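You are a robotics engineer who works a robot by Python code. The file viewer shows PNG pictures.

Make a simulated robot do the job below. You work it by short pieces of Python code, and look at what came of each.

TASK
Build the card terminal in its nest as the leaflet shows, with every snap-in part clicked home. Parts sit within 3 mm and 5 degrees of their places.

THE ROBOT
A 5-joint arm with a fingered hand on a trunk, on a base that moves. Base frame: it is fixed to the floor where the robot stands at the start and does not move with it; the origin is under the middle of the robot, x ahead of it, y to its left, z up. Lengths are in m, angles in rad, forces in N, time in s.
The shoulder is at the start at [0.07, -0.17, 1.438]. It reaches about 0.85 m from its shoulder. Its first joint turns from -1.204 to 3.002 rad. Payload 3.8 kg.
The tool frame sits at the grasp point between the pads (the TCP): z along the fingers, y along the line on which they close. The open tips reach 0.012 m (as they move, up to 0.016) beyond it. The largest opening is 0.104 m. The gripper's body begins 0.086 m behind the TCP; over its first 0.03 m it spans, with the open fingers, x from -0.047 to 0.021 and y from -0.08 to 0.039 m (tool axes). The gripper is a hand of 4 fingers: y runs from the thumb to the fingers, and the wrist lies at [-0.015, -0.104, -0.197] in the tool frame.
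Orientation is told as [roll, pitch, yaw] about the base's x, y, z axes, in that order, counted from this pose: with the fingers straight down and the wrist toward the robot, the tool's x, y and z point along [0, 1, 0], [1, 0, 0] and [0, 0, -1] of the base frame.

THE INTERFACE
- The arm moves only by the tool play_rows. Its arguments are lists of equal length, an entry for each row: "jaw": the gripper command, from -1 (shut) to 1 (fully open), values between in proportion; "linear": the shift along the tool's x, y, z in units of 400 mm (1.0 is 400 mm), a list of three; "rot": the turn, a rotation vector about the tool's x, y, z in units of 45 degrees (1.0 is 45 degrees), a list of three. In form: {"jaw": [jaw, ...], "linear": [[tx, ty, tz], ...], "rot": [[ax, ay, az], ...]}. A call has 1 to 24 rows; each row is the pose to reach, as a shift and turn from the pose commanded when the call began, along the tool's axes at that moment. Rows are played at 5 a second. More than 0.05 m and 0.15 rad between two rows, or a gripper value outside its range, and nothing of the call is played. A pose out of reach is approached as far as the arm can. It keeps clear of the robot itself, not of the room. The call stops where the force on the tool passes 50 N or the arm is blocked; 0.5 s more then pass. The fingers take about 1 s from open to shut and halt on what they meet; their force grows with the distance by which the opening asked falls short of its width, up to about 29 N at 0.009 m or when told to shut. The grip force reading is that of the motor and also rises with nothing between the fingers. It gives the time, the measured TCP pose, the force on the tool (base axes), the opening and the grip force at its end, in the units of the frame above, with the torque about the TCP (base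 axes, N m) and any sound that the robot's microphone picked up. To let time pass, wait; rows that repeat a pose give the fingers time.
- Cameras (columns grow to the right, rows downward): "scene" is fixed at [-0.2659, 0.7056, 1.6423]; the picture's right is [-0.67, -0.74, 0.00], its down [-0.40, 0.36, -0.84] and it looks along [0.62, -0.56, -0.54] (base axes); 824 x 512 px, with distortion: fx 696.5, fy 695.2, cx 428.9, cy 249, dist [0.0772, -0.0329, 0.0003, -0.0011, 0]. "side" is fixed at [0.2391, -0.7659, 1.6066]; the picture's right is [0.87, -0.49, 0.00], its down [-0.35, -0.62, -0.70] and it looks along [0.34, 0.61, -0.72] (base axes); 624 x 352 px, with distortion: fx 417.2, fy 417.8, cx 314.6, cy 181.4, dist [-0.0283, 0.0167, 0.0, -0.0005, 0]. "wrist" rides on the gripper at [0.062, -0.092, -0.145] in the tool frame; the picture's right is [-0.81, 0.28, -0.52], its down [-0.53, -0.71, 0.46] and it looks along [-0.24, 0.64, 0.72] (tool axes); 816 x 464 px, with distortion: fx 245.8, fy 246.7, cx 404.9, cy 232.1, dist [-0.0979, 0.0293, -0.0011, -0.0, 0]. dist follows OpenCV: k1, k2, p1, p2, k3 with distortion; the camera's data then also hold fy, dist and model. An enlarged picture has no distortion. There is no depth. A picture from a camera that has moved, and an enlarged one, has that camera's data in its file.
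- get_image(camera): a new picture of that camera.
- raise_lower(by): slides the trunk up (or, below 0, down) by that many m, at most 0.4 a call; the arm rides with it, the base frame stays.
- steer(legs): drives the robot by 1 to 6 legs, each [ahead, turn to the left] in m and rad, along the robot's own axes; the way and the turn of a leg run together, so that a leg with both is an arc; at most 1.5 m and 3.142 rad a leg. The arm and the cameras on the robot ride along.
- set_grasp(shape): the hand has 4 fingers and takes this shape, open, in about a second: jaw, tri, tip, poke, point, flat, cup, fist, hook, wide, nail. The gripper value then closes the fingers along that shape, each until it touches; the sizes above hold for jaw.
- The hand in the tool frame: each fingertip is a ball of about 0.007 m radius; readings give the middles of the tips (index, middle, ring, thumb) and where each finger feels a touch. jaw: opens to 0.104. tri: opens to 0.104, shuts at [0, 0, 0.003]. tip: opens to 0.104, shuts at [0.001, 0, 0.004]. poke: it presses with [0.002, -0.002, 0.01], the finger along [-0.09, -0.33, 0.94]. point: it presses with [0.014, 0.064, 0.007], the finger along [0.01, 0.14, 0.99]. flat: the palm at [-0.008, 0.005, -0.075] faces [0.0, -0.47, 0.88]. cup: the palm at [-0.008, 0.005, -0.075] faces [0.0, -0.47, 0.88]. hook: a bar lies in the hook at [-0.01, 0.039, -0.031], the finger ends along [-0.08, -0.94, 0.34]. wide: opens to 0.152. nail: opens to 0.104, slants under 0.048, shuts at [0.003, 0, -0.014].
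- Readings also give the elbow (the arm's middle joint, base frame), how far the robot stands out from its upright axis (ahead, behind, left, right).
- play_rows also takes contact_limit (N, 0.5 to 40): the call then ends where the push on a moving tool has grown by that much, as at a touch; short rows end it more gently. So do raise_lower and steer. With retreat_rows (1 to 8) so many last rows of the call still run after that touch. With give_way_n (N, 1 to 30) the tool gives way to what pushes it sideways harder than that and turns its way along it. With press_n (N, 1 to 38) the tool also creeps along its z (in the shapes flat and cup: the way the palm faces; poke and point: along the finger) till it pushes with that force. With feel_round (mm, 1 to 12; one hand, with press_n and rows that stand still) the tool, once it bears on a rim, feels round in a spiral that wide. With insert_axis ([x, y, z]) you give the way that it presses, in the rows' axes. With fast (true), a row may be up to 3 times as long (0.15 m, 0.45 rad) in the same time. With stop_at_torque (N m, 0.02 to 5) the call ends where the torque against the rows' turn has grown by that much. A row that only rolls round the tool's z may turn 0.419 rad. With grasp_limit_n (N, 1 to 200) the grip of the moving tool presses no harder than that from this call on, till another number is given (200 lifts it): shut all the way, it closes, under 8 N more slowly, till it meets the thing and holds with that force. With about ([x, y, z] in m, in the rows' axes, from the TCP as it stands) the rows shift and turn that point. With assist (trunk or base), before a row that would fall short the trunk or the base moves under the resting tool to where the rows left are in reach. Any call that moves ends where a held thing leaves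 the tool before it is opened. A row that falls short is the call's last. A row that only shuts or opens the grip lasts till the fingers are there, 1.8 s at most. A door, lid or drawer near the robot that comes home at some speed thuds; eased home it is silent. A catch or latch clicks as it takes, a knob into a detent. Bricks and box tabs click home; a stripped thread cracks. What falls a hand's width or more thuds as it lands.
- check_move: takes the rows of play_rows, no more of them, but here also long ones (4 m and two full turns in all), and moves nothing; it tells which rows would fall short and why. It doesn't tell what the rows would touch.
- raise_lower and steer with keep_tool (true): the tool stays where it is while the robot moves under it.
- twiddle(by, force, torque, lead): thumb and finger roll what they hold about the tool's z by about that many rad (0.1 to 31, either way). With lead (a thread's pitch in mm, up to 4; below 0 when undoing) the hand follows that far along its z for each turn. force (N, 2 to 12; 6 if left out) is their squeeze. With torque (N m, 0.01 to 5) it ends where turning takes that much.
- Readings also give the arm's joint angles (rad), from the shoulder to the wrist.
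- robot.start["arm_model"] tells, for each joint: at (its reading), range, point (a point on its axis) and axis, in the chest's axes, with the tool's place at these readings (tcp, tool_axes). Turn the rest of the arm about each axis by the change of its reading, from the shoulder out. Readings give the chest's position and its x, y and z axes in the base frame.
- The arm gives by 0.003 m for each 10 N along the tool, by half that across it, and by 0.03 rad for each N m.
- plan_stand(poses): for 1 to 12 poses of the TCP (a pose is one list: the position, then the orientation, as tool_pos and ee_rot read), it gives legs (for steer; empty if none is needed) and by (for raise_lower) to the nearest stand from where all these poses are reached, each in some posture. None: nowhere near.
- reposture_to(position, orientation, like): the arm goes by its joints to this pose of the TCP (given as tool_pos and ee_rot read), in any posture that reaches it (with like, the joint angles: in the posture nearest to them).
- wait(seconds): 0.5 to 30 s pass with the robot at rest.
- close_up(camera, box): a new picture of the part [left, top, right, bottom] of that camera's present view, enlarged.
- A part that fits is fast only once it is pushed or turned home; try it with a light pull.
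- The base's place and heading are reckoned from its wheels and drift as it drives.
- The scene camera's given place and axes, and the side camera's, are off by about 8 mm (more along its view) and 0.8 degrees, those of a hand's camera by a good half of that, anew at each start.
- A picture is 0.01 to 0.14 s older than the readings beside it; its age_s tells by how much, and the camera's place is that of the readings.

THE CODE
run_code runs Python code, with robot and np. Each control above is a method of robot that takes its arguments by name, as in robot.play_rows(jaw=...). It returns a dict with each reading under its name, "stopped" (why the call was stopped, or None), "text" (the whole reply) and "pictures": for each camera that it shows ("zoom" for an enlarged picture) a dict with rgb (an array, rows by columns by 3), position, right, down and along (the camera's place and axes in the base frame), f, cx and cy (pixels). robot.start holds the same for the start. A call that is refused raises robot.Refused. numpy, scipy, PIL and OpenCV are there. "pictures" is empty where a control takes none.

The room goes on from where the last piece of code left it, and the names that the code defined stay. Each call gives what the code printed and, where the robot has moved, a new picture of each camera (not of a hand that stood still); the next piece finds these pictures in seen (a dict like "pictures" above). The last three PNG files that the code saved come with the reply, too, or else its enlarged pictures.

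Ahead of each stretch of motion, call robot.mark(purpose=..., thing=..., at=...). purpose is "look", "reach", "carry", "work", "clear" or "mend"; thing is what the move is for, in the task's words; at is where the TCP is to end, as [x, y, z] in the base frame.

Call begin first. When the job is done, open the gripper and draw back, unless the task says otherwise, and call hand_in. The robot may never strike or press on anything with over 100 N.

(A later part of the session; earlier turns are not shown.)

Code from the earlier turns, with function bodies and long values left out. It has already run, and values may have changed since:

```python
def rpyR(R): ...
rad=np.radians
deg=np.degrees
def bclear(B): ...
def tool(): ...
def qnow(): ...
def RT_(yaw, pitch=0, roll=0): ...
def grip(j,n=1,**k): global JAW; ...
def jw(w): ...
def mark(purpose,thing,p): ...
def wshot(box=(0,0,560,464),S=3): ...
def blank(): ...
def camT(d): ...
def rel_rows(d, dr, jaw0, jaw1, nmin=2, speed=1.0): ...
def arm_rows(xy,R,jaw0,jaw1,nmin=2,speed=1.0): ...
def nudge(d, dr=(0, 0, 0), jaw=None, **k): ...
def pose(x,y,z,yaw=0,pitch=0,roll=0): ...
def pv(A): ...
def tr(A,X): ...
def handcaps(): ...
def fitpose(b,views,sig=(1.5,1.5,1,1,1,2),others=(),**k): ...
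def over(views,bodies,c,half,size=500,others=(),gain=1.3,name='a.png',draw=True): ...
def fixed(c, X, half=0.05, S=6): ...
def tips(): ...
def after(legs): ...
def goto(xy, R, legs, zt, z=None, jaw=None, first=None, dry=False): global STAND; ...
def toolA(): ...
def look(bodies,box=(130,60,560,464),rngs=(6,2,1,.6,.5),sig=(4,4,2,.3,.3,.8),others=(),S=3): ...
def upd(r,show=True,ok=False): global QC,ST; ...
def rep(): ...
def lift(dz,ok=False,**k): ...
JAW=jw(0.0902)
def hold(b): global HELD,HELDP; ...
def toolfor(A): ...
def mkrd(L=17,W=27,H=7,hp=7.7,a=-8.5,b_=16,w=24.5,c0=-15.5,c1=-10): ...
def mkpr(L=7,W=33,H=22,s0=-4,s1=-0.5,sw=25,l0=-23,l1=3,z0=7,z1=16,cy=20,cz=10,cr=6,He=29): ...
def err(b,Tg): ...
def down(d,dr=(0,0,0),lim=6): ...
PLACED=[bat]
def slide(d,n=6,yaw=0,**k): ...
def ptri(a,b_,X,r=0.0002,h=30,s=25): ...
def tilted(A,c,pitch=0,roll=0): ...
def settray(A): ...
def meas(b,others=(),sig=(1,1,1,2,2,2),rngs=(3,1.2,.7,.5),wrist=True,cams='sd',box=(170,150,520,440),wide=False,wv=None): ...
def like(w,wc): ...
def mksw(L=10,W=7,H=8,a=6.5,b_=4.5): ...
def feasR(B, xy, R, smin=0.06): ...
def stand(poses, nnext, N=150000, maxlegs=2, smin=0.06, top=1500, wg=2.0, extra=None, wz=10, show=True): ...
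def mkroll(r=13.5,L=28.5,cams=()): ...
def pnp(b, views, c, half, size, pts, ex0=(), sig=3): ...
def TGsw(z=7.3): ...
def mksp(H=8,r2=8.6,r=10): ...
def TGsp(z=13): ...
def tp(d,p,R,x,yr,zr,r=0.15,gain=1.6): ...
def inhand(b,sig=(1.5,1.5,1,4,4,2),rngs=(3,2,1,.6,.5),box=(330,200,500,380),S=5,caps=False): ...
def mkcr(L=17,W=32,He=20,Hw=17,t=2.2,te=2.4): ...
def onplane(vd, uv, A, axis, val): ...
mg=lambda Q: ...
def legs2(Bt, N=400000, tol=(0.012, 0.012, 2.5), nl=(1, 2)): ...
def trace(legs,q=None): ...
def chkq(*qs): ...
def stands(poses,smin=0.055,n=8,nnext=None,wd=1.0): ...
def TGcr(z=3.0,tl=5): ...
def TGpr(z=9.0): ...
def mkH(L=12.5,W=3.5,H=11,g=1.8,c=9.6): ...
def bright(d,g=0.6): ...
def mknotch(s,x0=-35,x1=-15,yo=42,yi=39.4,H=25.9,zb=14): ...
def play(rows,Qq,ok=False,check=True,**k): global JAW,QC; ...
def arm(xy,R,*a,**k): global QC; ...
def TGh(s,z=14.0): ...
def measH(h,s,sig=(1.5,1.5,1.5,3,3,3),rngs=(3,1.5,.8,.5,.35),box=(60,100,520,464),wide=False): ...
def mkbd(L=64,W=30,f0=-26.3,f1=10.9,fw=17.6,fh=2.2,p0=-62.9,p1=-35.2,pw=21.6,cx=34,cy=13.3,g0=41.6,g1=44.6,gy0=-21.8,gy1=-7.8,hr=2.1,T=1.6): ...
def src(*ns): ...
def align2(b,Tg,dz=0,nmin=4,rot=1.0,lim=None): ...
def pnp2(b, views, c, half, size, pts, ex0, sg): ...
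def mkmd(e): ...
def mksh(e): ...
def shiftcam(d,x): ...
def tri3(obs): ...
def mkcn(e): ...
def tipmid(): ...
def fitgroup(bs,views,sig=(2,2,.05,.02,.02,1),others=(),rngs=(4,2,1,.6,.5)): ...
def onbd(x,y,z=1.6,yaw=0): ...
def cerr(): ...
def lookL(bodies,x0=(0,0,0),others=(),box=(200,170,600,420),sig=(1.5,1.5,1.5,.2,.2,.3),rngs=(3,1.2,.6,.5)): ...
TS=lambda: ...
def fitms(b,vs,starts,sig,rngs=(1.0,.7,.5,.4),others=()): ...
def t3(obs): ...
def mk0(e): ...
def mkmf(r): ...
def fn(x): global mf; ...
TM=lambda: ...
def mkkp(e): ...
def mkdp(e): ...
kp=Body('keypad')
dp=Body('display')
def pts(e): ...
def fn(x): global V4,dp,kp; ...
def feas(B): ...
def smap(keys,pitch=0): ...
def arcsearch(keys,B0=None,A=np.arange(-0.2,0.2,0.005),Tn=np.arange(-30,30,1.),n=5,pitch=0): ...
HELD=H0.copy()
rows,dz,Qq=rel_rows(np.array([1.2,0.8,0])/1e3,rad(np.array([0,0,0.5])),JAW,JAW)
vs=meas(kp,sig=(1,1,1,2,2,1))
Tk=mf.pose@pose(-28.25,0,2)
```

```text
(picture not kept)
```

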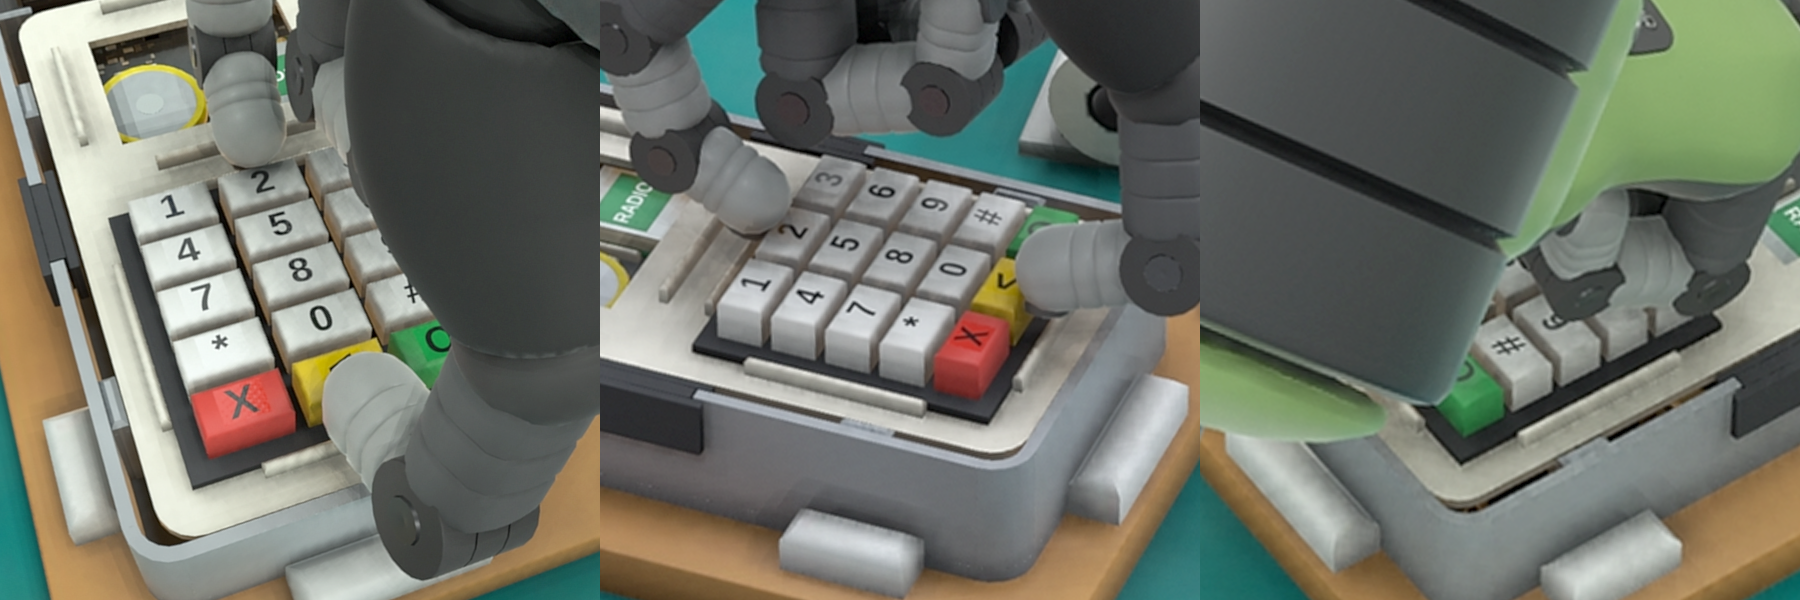

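```python
blank()
mark('work','keypad',tool()[0]-[0,0,0.002])
lift(-0.005,ok=True,contact_limit=7);print(ST['touch'])
mark('clear','keypad',tool()[0]+[0,0,0.03])
grip(jw(0.0485),1)
lift(0.03)
hold(None)
kp.pose=Tk@pose(0,0,0.5)
vs=meas(kp,sig=(1,1,1,2,2,1));Tk=mf.pose@pose(-28.25,0,2);print(err(kp,Tk))
over(vs,[kp,mf],kp.pose[:3,3]+[0,0,0],55,size=600,draw=False)
```

```text
t=631.3 tcp [-58.1   5.   33.7] rpy [10.83 -1.15  0.37] F [0.7, 0.6, 1.0] w 0.0444 gf 5.1 the force on the tool changed by as much as was asked; the commanded pose is now the measured one 
[[-0.0024, 0.0258, -0.0079], None, None, [-0.0013, -0.0252, -0.0084]]
t=632.0 tcp [-58.1   4.6  33.4] rpy [10.83 -1.15  0.37] F [-0.9, -0.1, -0.1] w 0.0483 gf 0.1  {'mean force': [-0.15, -0.13, 2.09]}
t=633.0 tcp [-58.9   3.7  65.7] rpy [10.83 -1.15  0.37] F [-1.2, -0.1, -0.2] w 0.0485 gf 0.1  
tray [ 0.09  0.44  9.98  0.08  0.06 -0.05]
fit [((530, 478), 'inl 464', '0.04')] sd [0.04 0.08 0.17 0.1  0.06 0.03]
cam moved [ 0.29 -1.56  0.33  0.04 -0.2   0.02]
tcp moved by [ 0.29 -1.56  0.33] turn [ 0.04 -0.2   0.02]
fit [((391, 321), 'inl 271', '0.17'), ((527, 517), 'inl 454', '0.07'), ((496, 484), 'inl 434', '0.11')] sd [0.03 0.04 0.03 0.1  0.1  0.07]
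keypad [-58.12   0.43  35.61  -0.04   0.13  -0.06]
in shell [-58.24   0.05  25.57  -0.12   0.07  -0.01]
[ 0.01 -0.06  0.62 -0.06  0.06  0.1 ]
at 633 s; pictures: scene, wrist, side, z.png, a.png
```

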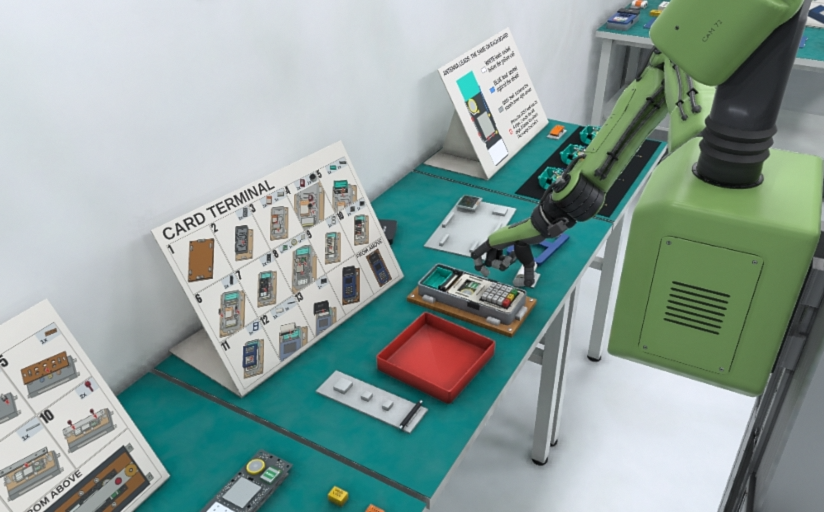

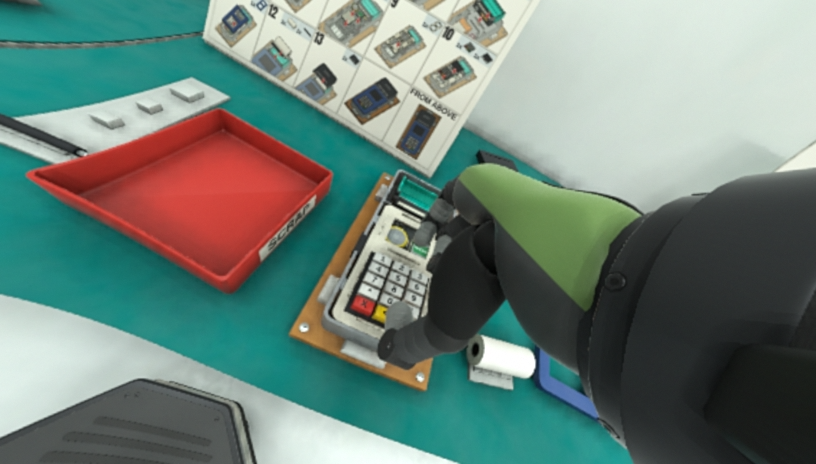

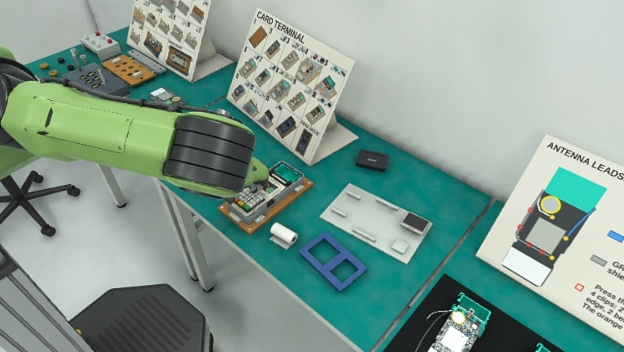

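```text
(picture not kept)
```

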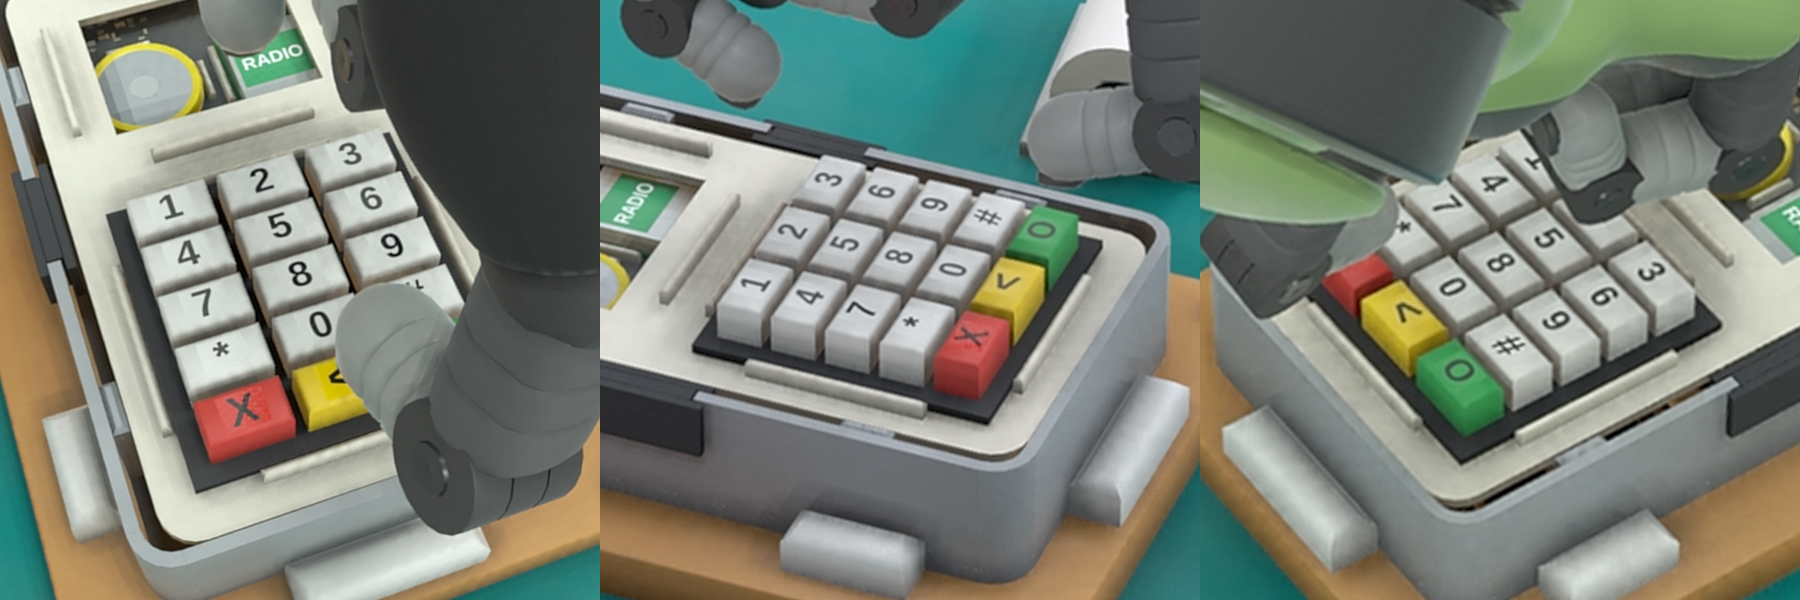

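```python
blank()
PLACED.append(kp)
arcsearch(['dpk'],A=np.arange(0.04,0.1,0.005),Tn=np.arange(-4,6,1.))
legs=[[0.08,rad(1)]];B=after(legs);print(B[:2],deg(B[2]),feas((B[0],B[1],deg(B[2]))),bclear(B[None]))
print(deg(rpyR(RT_(7,0,1))),deg(rpyR(RT_(7,0,-1))))
```

```text
0.07 5.0 [-0.388  0.263  8.604] 0.065
0.07 4.0 [-0.388  0.262  7.604] 0.064
0.07 3.0 [-0.388  0.261  6.604] 0.063
0.065 5.0 [-0.393  0.262  8.604] 0.062
0.07 2.0 [-0.388  0.261  5.604] 0.061
[-0.3775  0.2609] 4.604365777453177 {'kpk': 0.093, 'dpk': 0.066, 'cvk': 0.086, 'cvp': 0.128, 'rlk': 0.076, 'rlp': 0.069, 'rlp9': 0.094, 'plp0': 0.063, 'plp9': 0.112} [False]
[0. 1. 7.] [ 0. -1.  7.]
at 633 s; pictures: z.png
```

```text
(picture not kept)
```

```python
blank()
legs=[[0.068,rad(4)]];trace(legs)
Rk=RT_(7.1,0,-0.8);off=Rk@np.array([-2.0,-0.5,0])
xy=(dp.pose[:2,3]-off[:2])/1e3
mark('reach','display',[xy[0],xy[1],0.008])
goto(xy,Rk,legs,0.058,z=0.024,jaw=jw(0.0455),first='drive')
print(tips().round(1))
v=look([dp],box=(300,170,480,350),rngs=(12,4,1.5,.7,.5),sig=(6,6,2,.3,.3,1),S=5)
print(tr(np.linalg.inv(dp.pose),np.r_[[tool()[0]*1e3],tips()]).round(1))
over([v,fixed('s',dp.pose[:3,3]/1e3)],[dp],dp.pose[:3,3]+[0,0,5],55,size=700)
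```

```text
hand track [[-0.04, 0.01], [-0.02, 0.02], [0.0, 0.03], [0.03, 0.04]]
clear arm-first 0.129 drive-first 0.061 pre 0.042 z end 0.201 rows 13 q [-0.91  1.95  0.88  0.68  1.95] via [ 0.06 -0.37]
base [-0.3881  0.259 ] 7.7 None
t=641.4 tcp [ 172.  -331.1   25.1] rpy [-0.11 -0.92  7.04] F [0.1, -0.3, 0.5] w 0.046 gf 0.1  
[[ 201.7 -326.4   38.2]
 [ 168.8 -339.5   72.5]
 [ 166.9 -356.7   81. ]
 [ 141.1 -334.3   38.8]]
fit [((226, 225), 'inl 205', '0.02')] sd [0.27 0.1  0.53 0.28 0.37 0.16]
cam moved [ 0.29  0.09  0.09  0.08  0.02 -0.05]
tcp moved by [0.29 0.09 0.09] turn [ 0.08  0.02 -0.05]
[[  1.1  -0.7  12.8]
 [ 31.1   0.3  25.9]
 [ -3.2  -8.7  60.2]
 [ -7.2 -25.4  68.8]
 [-30.1   0.   26.5]]
at 641 s; pictures: scene, wrist, side, z.png, a.png
```

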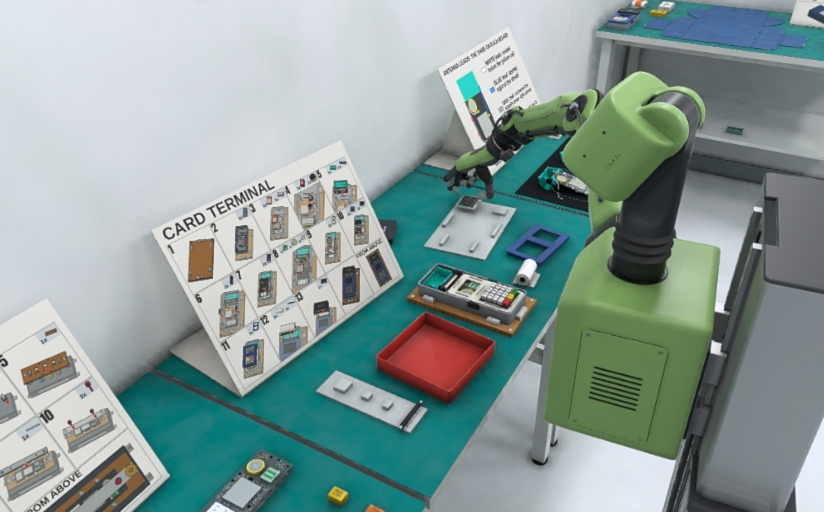

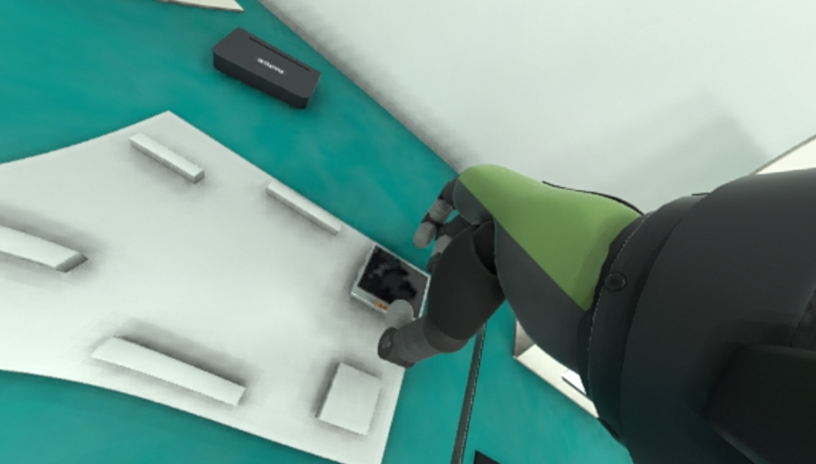

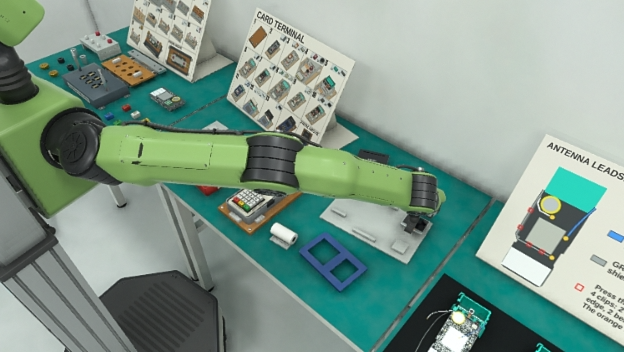

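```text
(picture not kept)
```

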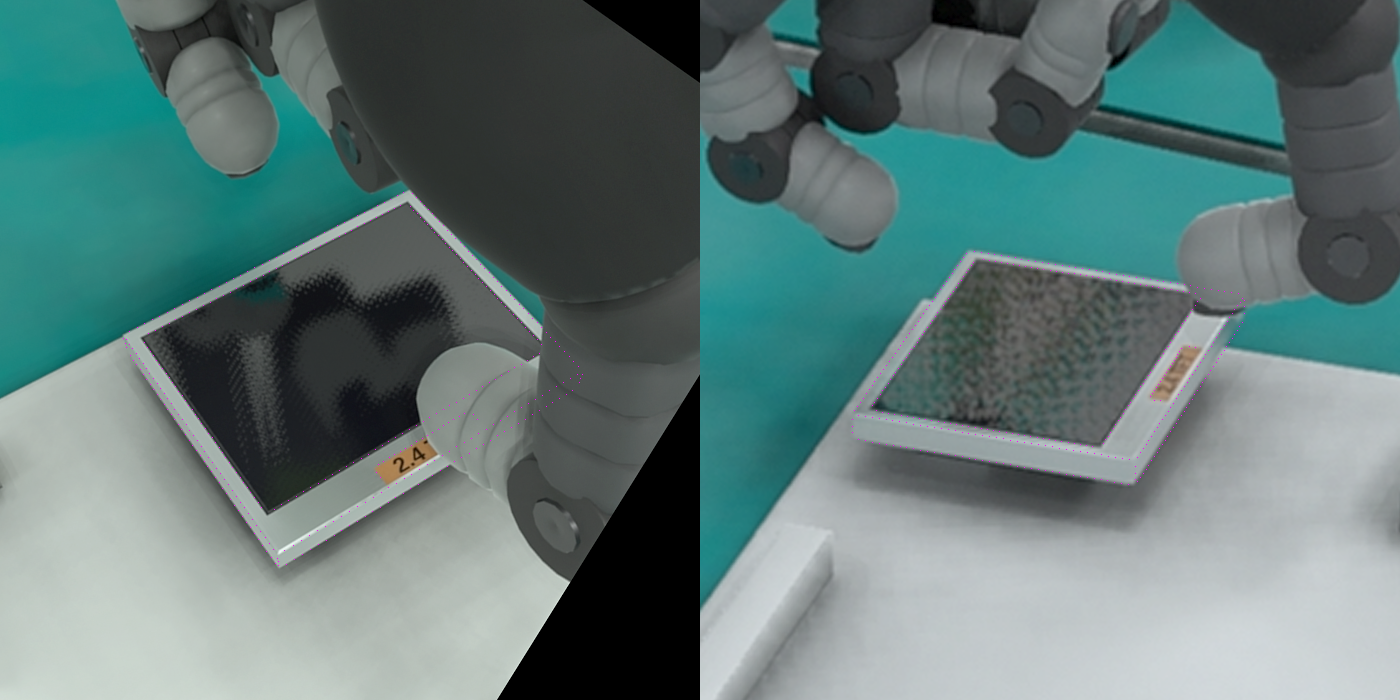

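```python
blank()
Tg=tr(dp.pose,np.array([[-0.6,2.1,-4.4]]))[0]
d=Tg-tool()[0]*1e3;print(d)
down(d,lim=2.5);print(ST.get('touch'))
a=camT(wshot((330,220,500,380),5));a['caps']=handcaps();DP0=dp.pose.copy()
fitpose(dp,[a],sig=(2,2,1,.5,.5,1),rngs=(3,1.5,.7,.5))
print(tr(np.linalg.inv(dp.pose),np.r_[[tool()[0]*1e3],tips()]).round(1))
over([a,fixed('s',dp.pose[:3,3]/1e3)],[dp],dp.pose[:3,3]+[0,0,5],45,size=700)
```

```text
[ -1.9968   2.5383 -17.2297]
t=643.4 tcp [ 171.4 -327.5    7.2] rpy [-0.29 -0.86  6.82] F [0.5, -1.0, 0.7] w 0.046 gf 0.1  
None
fit [((184, 176), 'inl 155', '0.02')] sd [0.66 0.16 0.91 0.48 0.55 0.25]
display [ 172.41 -330.46   11.7     7.11    0.03    0.03]
[[ -0.6   3.1  -4.5]
 [ 29.4   4.    8.6]
 [ -4.9  -4.7  42.9]
 [ -8.9 -21.5  51.5]
 [-31.7   3.9   9.2]]
at 643 s; pictures: scene, wrist, side, z.png, a.png
```

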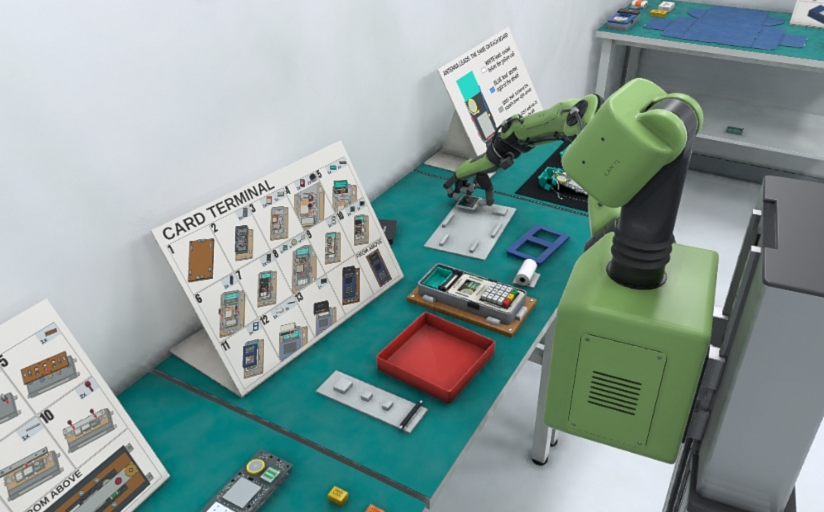

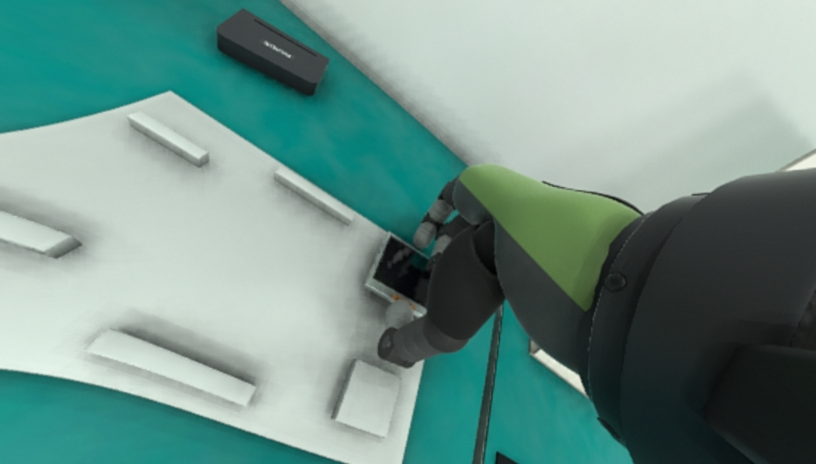

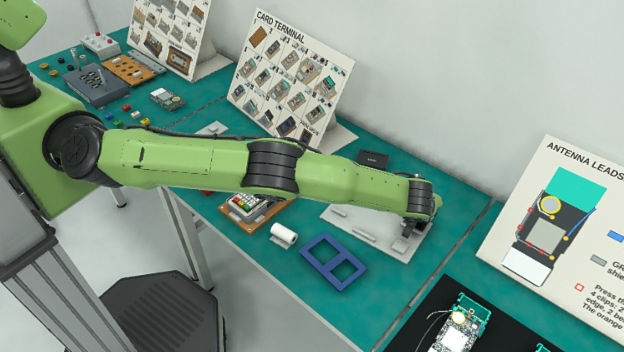

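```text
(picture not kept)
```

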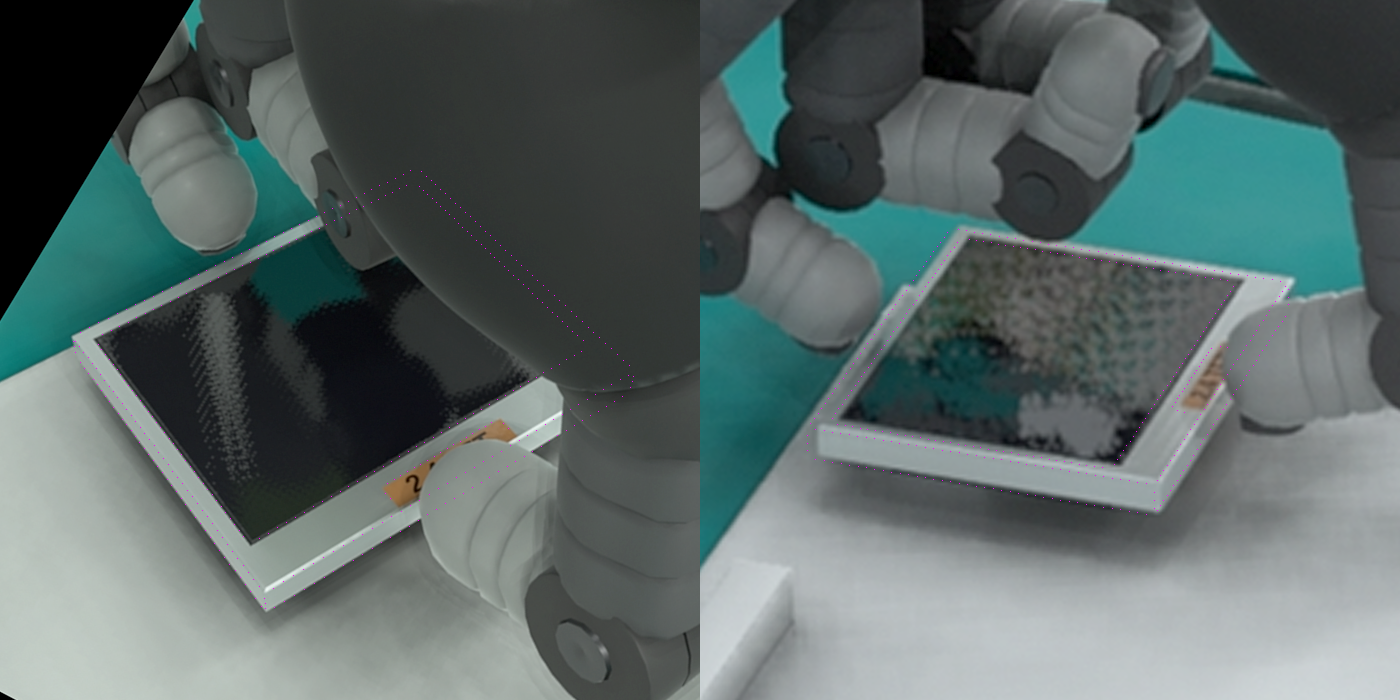

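```python
blank()
nudge([0.15,-1.2,0.2])
grip(-1,2,grasp_limit_n=5);print(ST['touch'],ST['fingertips'])
a=camT(wshot((330,220,500,380),5));a['caps']=handcaps()
fitpose(dp,[a],sig=(1,1,.7,1,1,2),rngs=(3,1.5,.7,.5))
print(tr(np.linalg.inv(dp.pose),np.r_[[tool()[0]*1e3],tips()]).round(1));hold(dp);H0=HELD.copy();print(pv(HELD))
over([a,fixed('s',dp.pose[:3,3]/1e3)],[dp],dp.pose[:3,3]+[0,0,5],45,size=700)
```

```text
t=644.8 tcp [ 171.5 -328.6    6.4] rpy [ 0.   -0.74  6.88] F [0.2, -0.5, 0.1] w 0.046 gf 0.1  
t=646.1 tcp [ 171.4 -328.4    6.5] rpy [ 0.   -0.74  6.88] F [0.2, 0.1, 0.2] w 0.0419 gf 5.0  {'mean force': [0.2, 0.13, 0.21]}
[[-0.002, 0.0234, -0.008], None, None, [-0.0019, -0.0232, -0.0065]] [[0.0008, 0.0273, -0.0138], [-0.0082, -0.0043, -0.0532], [-0.0248, -0.0067, -0.0623], [0.0015, -0.0271, -0.0153]]
fit [((178, 162), 'inl 147', '0.02')] sd [0.64 0.15 0.9  0.51 0.59 0.25]
display [ 171.42 -330.75   11.02    6.85   -0.15   -0.11]
[[  0.3   2.3  -4.5]
 [ 27.4   3.1   9.6]
 [ -4.6  -6.   48.6]
 [ -7.1 -22.6  57.7]
 [-27.    3.8  10.5]]
[ -2.3   -0.21  -4.52  90.03  -0.6  179.89]
at 646 s; pictures: scene, wrist, side, z.png, a.png
```

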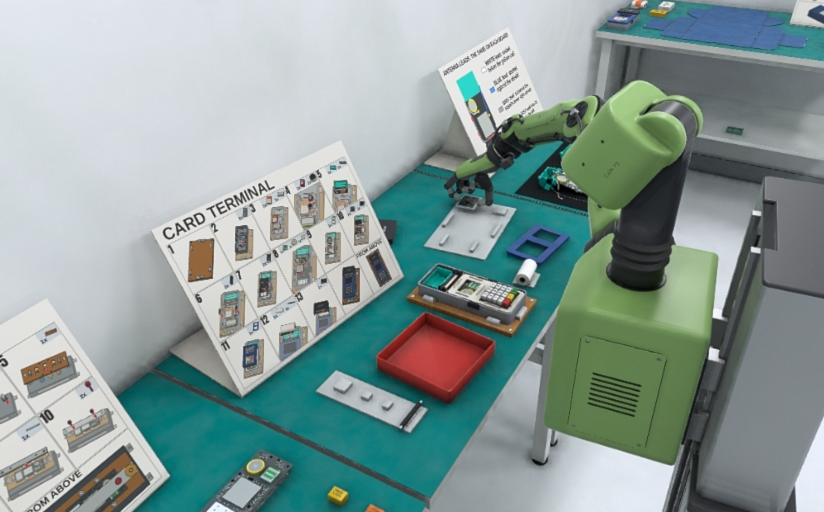

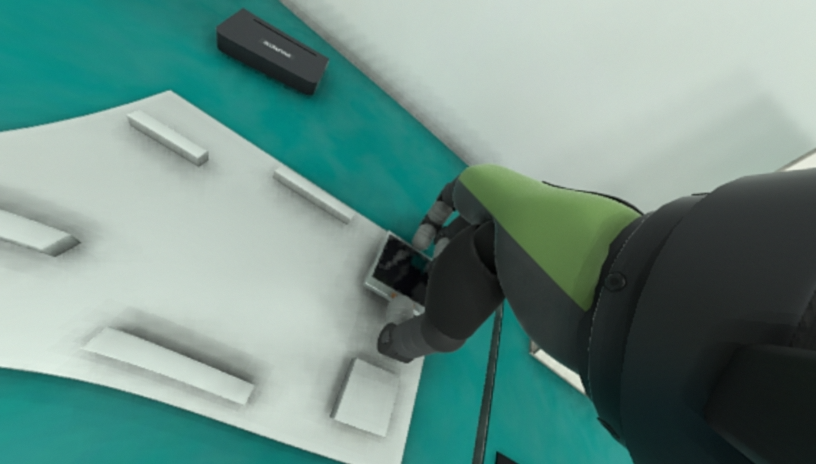

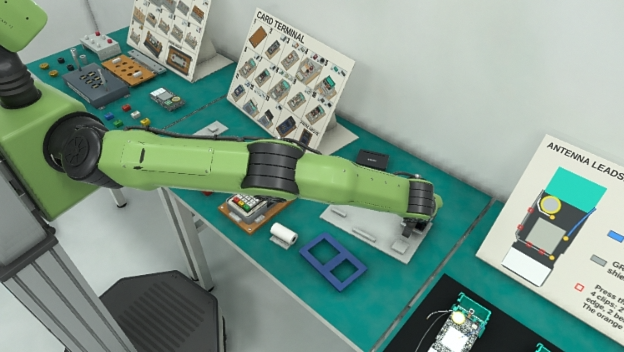

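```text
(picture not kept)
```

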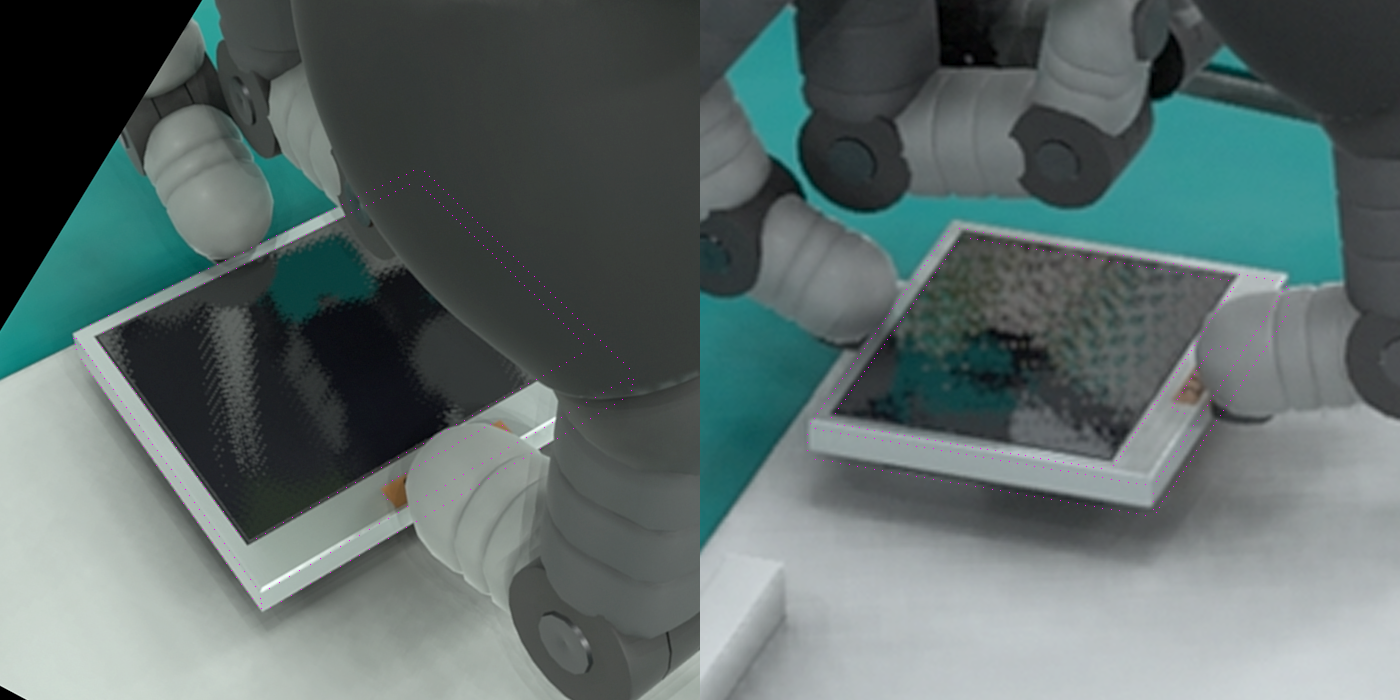

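```python
blank()
Td=mf.pose@pose(35.75,0,2);p_,R_=toolfor(Td);mark('carry','display',p_)
lift(0.012)
a=inhand(dp,sig=(.7,.7,.5,4,2,2),box=(330,220,500,380),caps=True);print(ST['touch']);print(pv(np.linalg.inv(H0)@HELD))
over([a,fixed('s',dp.pose[:3,3]/1e3)],[dp],dp.pose[:3,3]+[0,0,3],45,size=600)
arcsearch(['dpp','cvk','cvp','rlk','rlp'],A=np.arange(-0.15,0,0.005),Tn=np.arange(-8,10,1.),n=8)
```

```text
t=647.0 tcp [ 173.2 -326.5   18.8] rpy [ 0.17 -0.8   7.  ] F [0.0, -0.5, 0.0] w 0.0419 gf 4.6  
fit [((177, 167), 'inl 152', '0.02')] sd [0.52 0.13 0.74 0.49 0.53 0.23]
display [ 172.76 -330.04   23.05    6.75    0.58   -1.29]
held [ -3.45  -0.77  -4.27  90.25  -1.38 178.54]
[[-0.0038, 0.0236, -0.0079], None, None, [-0.0018, -0.0227, -0.007]]
[-0.56 -1.15 -0.26 -0.22  0.78 -1.36]
-0.095 2.0 [-0.481  0.245  9.626] 0.068
-0.09 2.0 [-0.476  0.246  9.626] 0.067
-0.08 1.0 [-0.467  0.248  8.626] 0.067
-0.095 3.0 [-0.481  0.244 10.626] 0.067
-0.085 2.0 [-0.471  0.247  9.626] 0.066
-0.07 0.0 [-0.457  0.25   7.626] 0.066
-0.09 3.0 [-0.476  0.245 10.626] 0.066
-0.075 1.0 [-0.462  0.249  8.626] 0.066
at 647 s; pictures: scene, wrist, side, z.png, a.png
```

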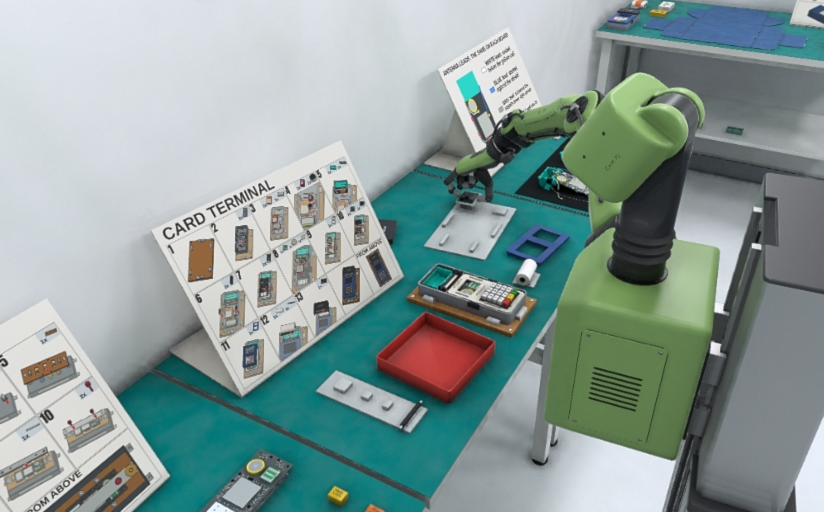

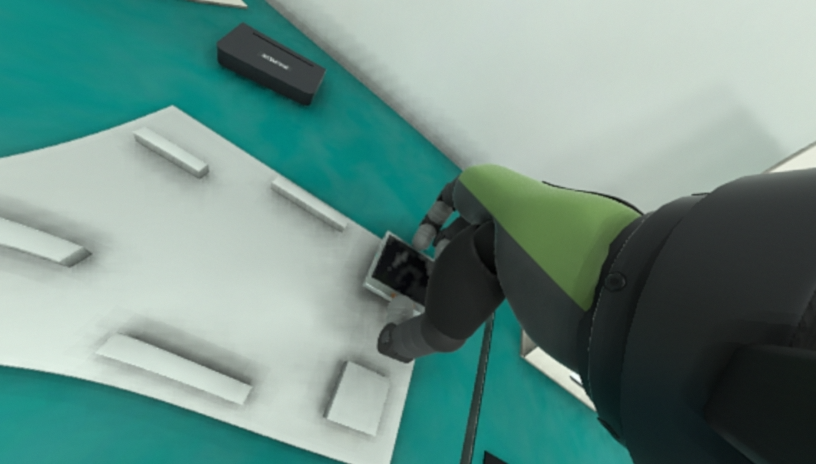

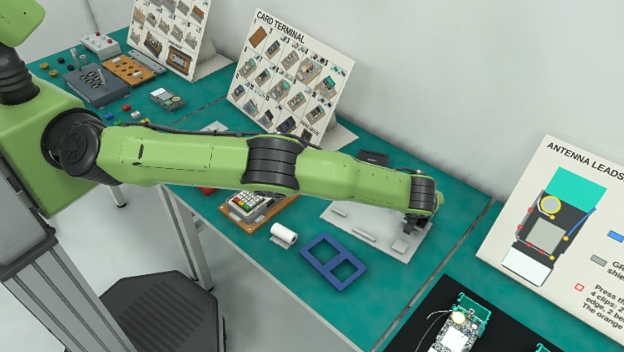

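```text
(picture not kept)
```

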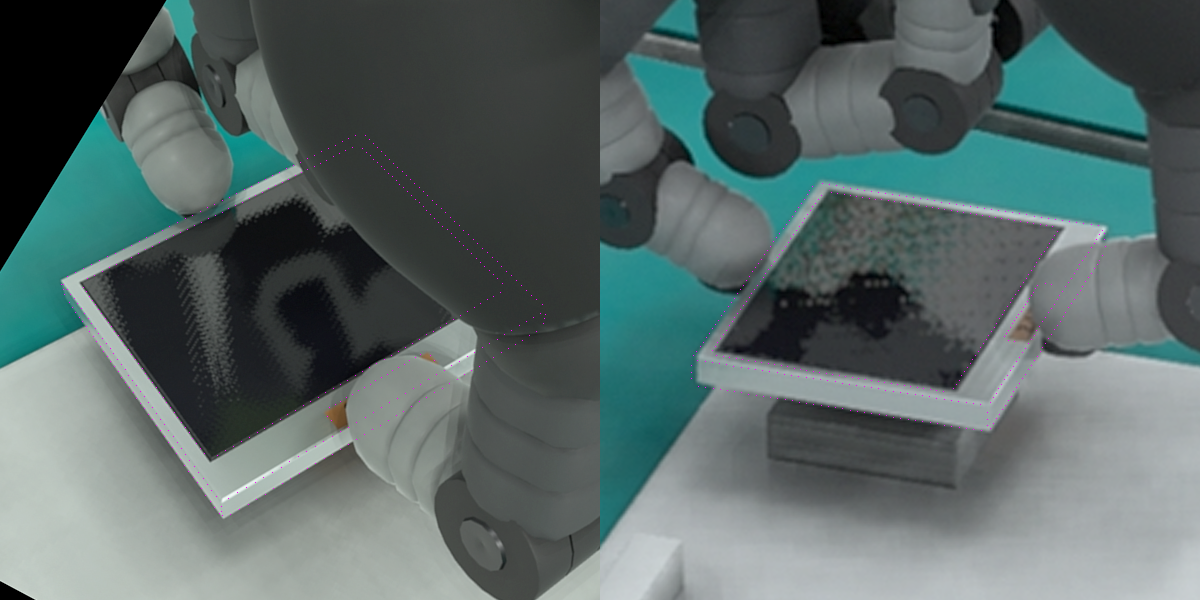

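```python
blank()
Td3=Td@pose(0,0,0,0,3.5,0);p_,R_=toolfor(Td3);print(p_,deg(rpyR(R_)))
legs=[[-0.088,rad(2)]]
goto(p_[:2],R_,legs,0.058,z=0.046,first='drive')
a=inhand(dp,sig=(.7,.7,.5,8,2,2),rngs=(5,3,2,1,.6,.5),box=(330,220,500,380),caps=True);print(ST['touch']);print(pv(np.linalg.inv(H0)@HELD))
vs=meas(dp,sig=(1,1,1,2,1,1),wide=True);Td=mf.pose@pose(35.75,0,2);print(err(dp,Td))
over(vs,[dp,mf],dp.pose[:3,3]+[-10,0,0],55,size=600)
```

```text
[0.0065 0.0039 0.0307] [1.479  2.1832 0.0734]
clear arm-first 0.030 drive-first 0.092 pre 0.167 z end 0.074 rows 12 q [-1.04  2.29  2.16 -0.69  2.45] via [0.08 0.  ]
>> ["out of reach, approached as far as the arm can: row 6 (row 6: the arm can't take that pose from this posture; short by 0.044 m and 0.017 rad)"]
dq [ 0.0989 -0.4035 -0.6743  0.7479 -0.4986]
t=652.8 tcp [  69.7 -197.8   72.9] rpy [0.63 0.17 5.85] F [0.6, 0.2, -0.2] w 0.0418 gf 5.3  {'out of reach, approached as far as the arm can': "row 6 (row 6: the arm can't take that pose from this posture; short by 0.044 m and 0.017 rad)"}
Traceback (most recent call last):
  File "code331", line 4, in <module>
    goto(p_[:2],R_,legs,0.058,z=0.046,first='drive')
    ~~~~^^^^^^^^^^^^^^^^^^^^^^^^^^^^^^^^^^^^^^^^^^^^
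Stop: arm not where planned
at 653 s; pictures: scene, wrist, side, z.png
```

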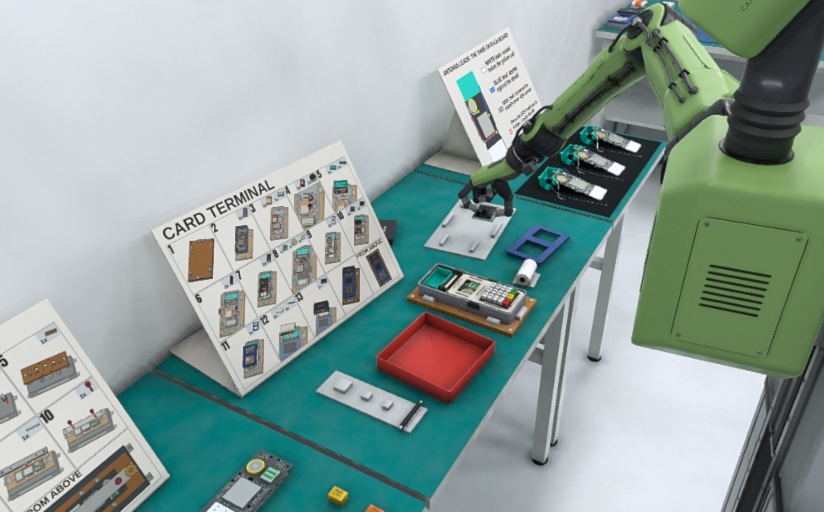

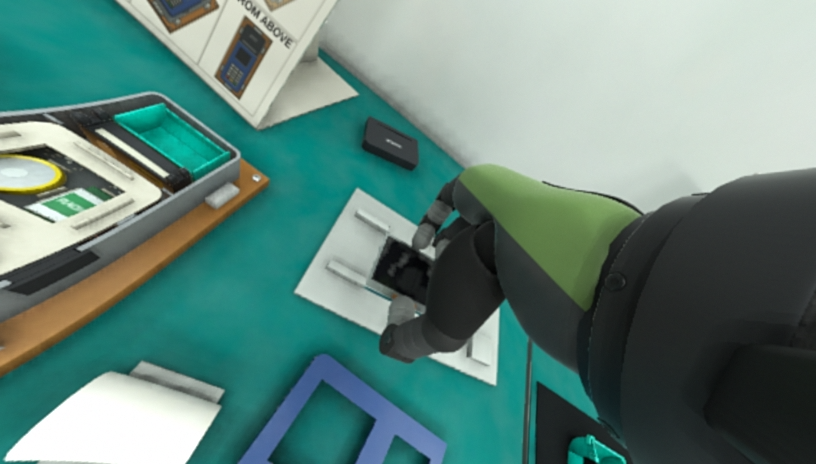

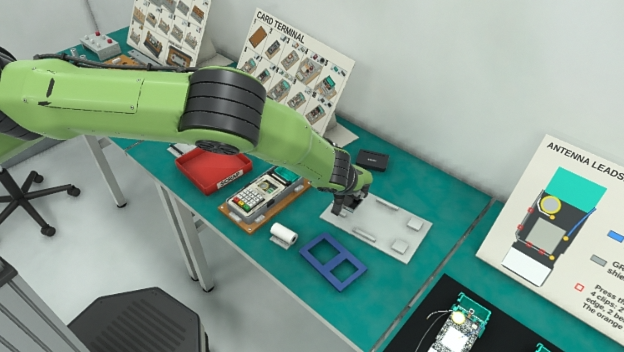

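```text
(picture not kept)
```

```python
blank()
QC=qnow();rows,zs,Qq=arm_rows(p_[:2],R_,JAW,JAW);print(zs.round(3),Qq.round(2));print(robot.check_move(**rows)['text'][:200])
arm(p_[:2],R_,JAW,zmin=0.058,z=0.046)
a=inhand(dp,sig=(.7,.7,.5,8,2,2),rngs=(5,3,2,1,.6,.5),box=(330,220,500,380),caps=True);print(ST['touch']);print(pv(np.linalg.inv(H0)@HELD))
vs=meas(dp,sig=(1,1,1,2,1,1),wide=True);Td=mf.pose@pose(35.75,0,2);print(err(dp,Td))
over(vs,[dp,mf],dp.pose[:3,3]+[-10,0,0],55,size=600)
```

```text
[0.073 0.069 0.061 0.057 0.06  0.066 0.072 0.074] [[-0.94  1.9   1.49  0.05  1.96]
 [-0.94  1.9   1.53  0.01  1.96]
 [-0.95  1.92  1.64 -0.11  1.99]
 [-0.96  1.96  1.78 -0.26  2.05]
 [-0.98  2.03  1.93 -0.42  2.15]
 [-1.    2.13  2.05 -0.56  2.27]
 [-1.02  2.24  2.13 -0.65  2.39]
 [-1.03  2.28  2.16 -0.69  2.44]]
every row is in reach
fingertips at the last pose, as now bent (base frame): [[0.51, -0.058, 0.907], [0.486, -0.078, 0.95], [0.491, -0.095, 0.957], [0.458, -0.077, 0.91]]
t=655.4 tcp [ 5.9  3.  45. ] rpy [1.83 2.41 0.01] F [0.4, 0.9, -0.6] w 0.0418 gf 4.7  
fit [((182, 136), 'inl 121', '0.03')] sd [0.46 0.17 0.78 0.58 0.54 0.21]
display [ 6.19  0.48 49.36  0.66  2.78 -2.08]
held [ -2.39   0.09  -4.44  89.36  -0.39 176.06]
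[[-0.0021, 0.0237, -0.008], None, None, [-0.0028, -0.0222, -0.0067]]
[ 0.3  -0.09 -0.08  0.67 -0.2  -3.84]
tray [ 0.09  0.45  9.98  0.06  0.07 -0.04]
fit [((505, 504), 'inl 485', '0.02')] sd [0.05 0.03 0.07 0.07 0.06 0.02]
cam moved [-1.49 -0.98 -0.38 -0.09 -0.14 -0.03]
tcp moved by [-1.49 -0.98 -0.38] turn [-0.09 -0.14 -0.03]
fit [((177, 165), 'inl 155', '0.07'), ((224, 222), 'inl 196', '0.05'), ((223, 208), 'inl 153', '0.15')] sd [0.05 0.04 0.05 0.1  0.14 0.11]
display [ 5.32  0.1  51.18  0.38  3.64 -2.24]
in shell [ 5.18 -0.39 41.21  0.32  3.58 -2.19]
[-0.55 -0.24 16.27 -2.25  3.56  0.6 ]
at 655 s; pictures: scene, wrist, side, z.png, a.png
```

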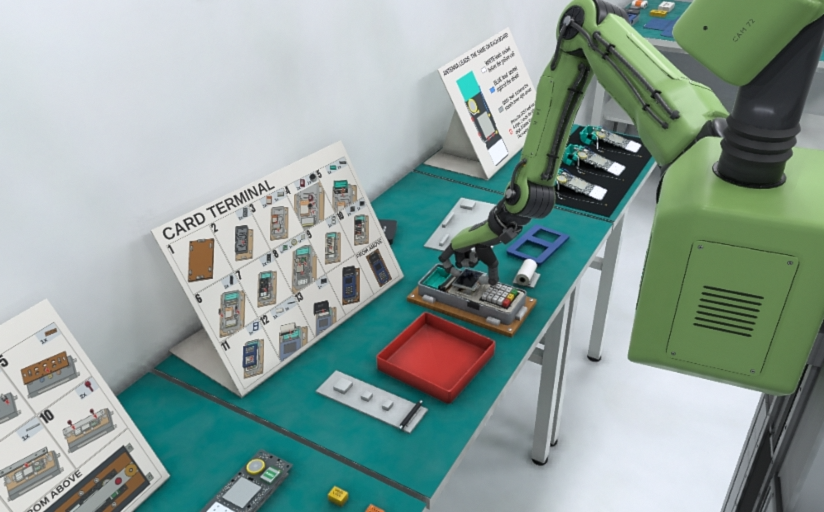

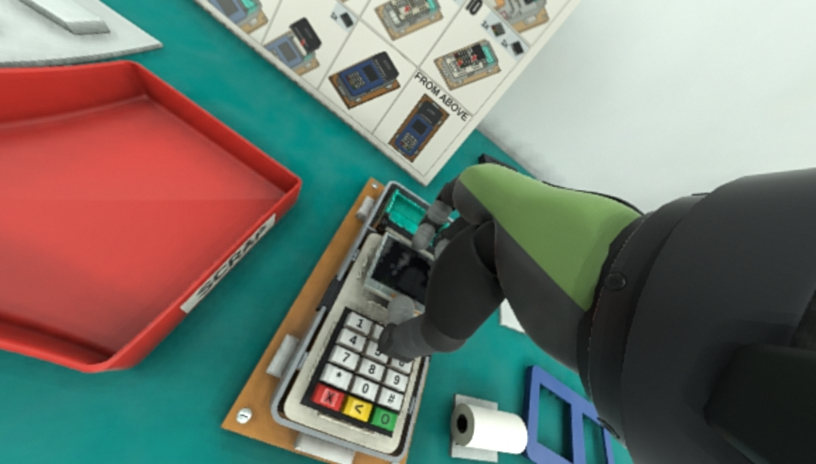

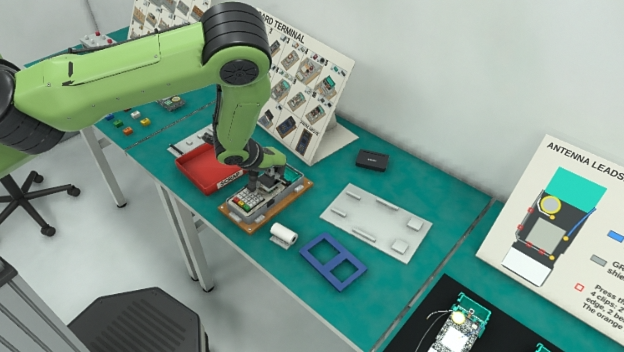

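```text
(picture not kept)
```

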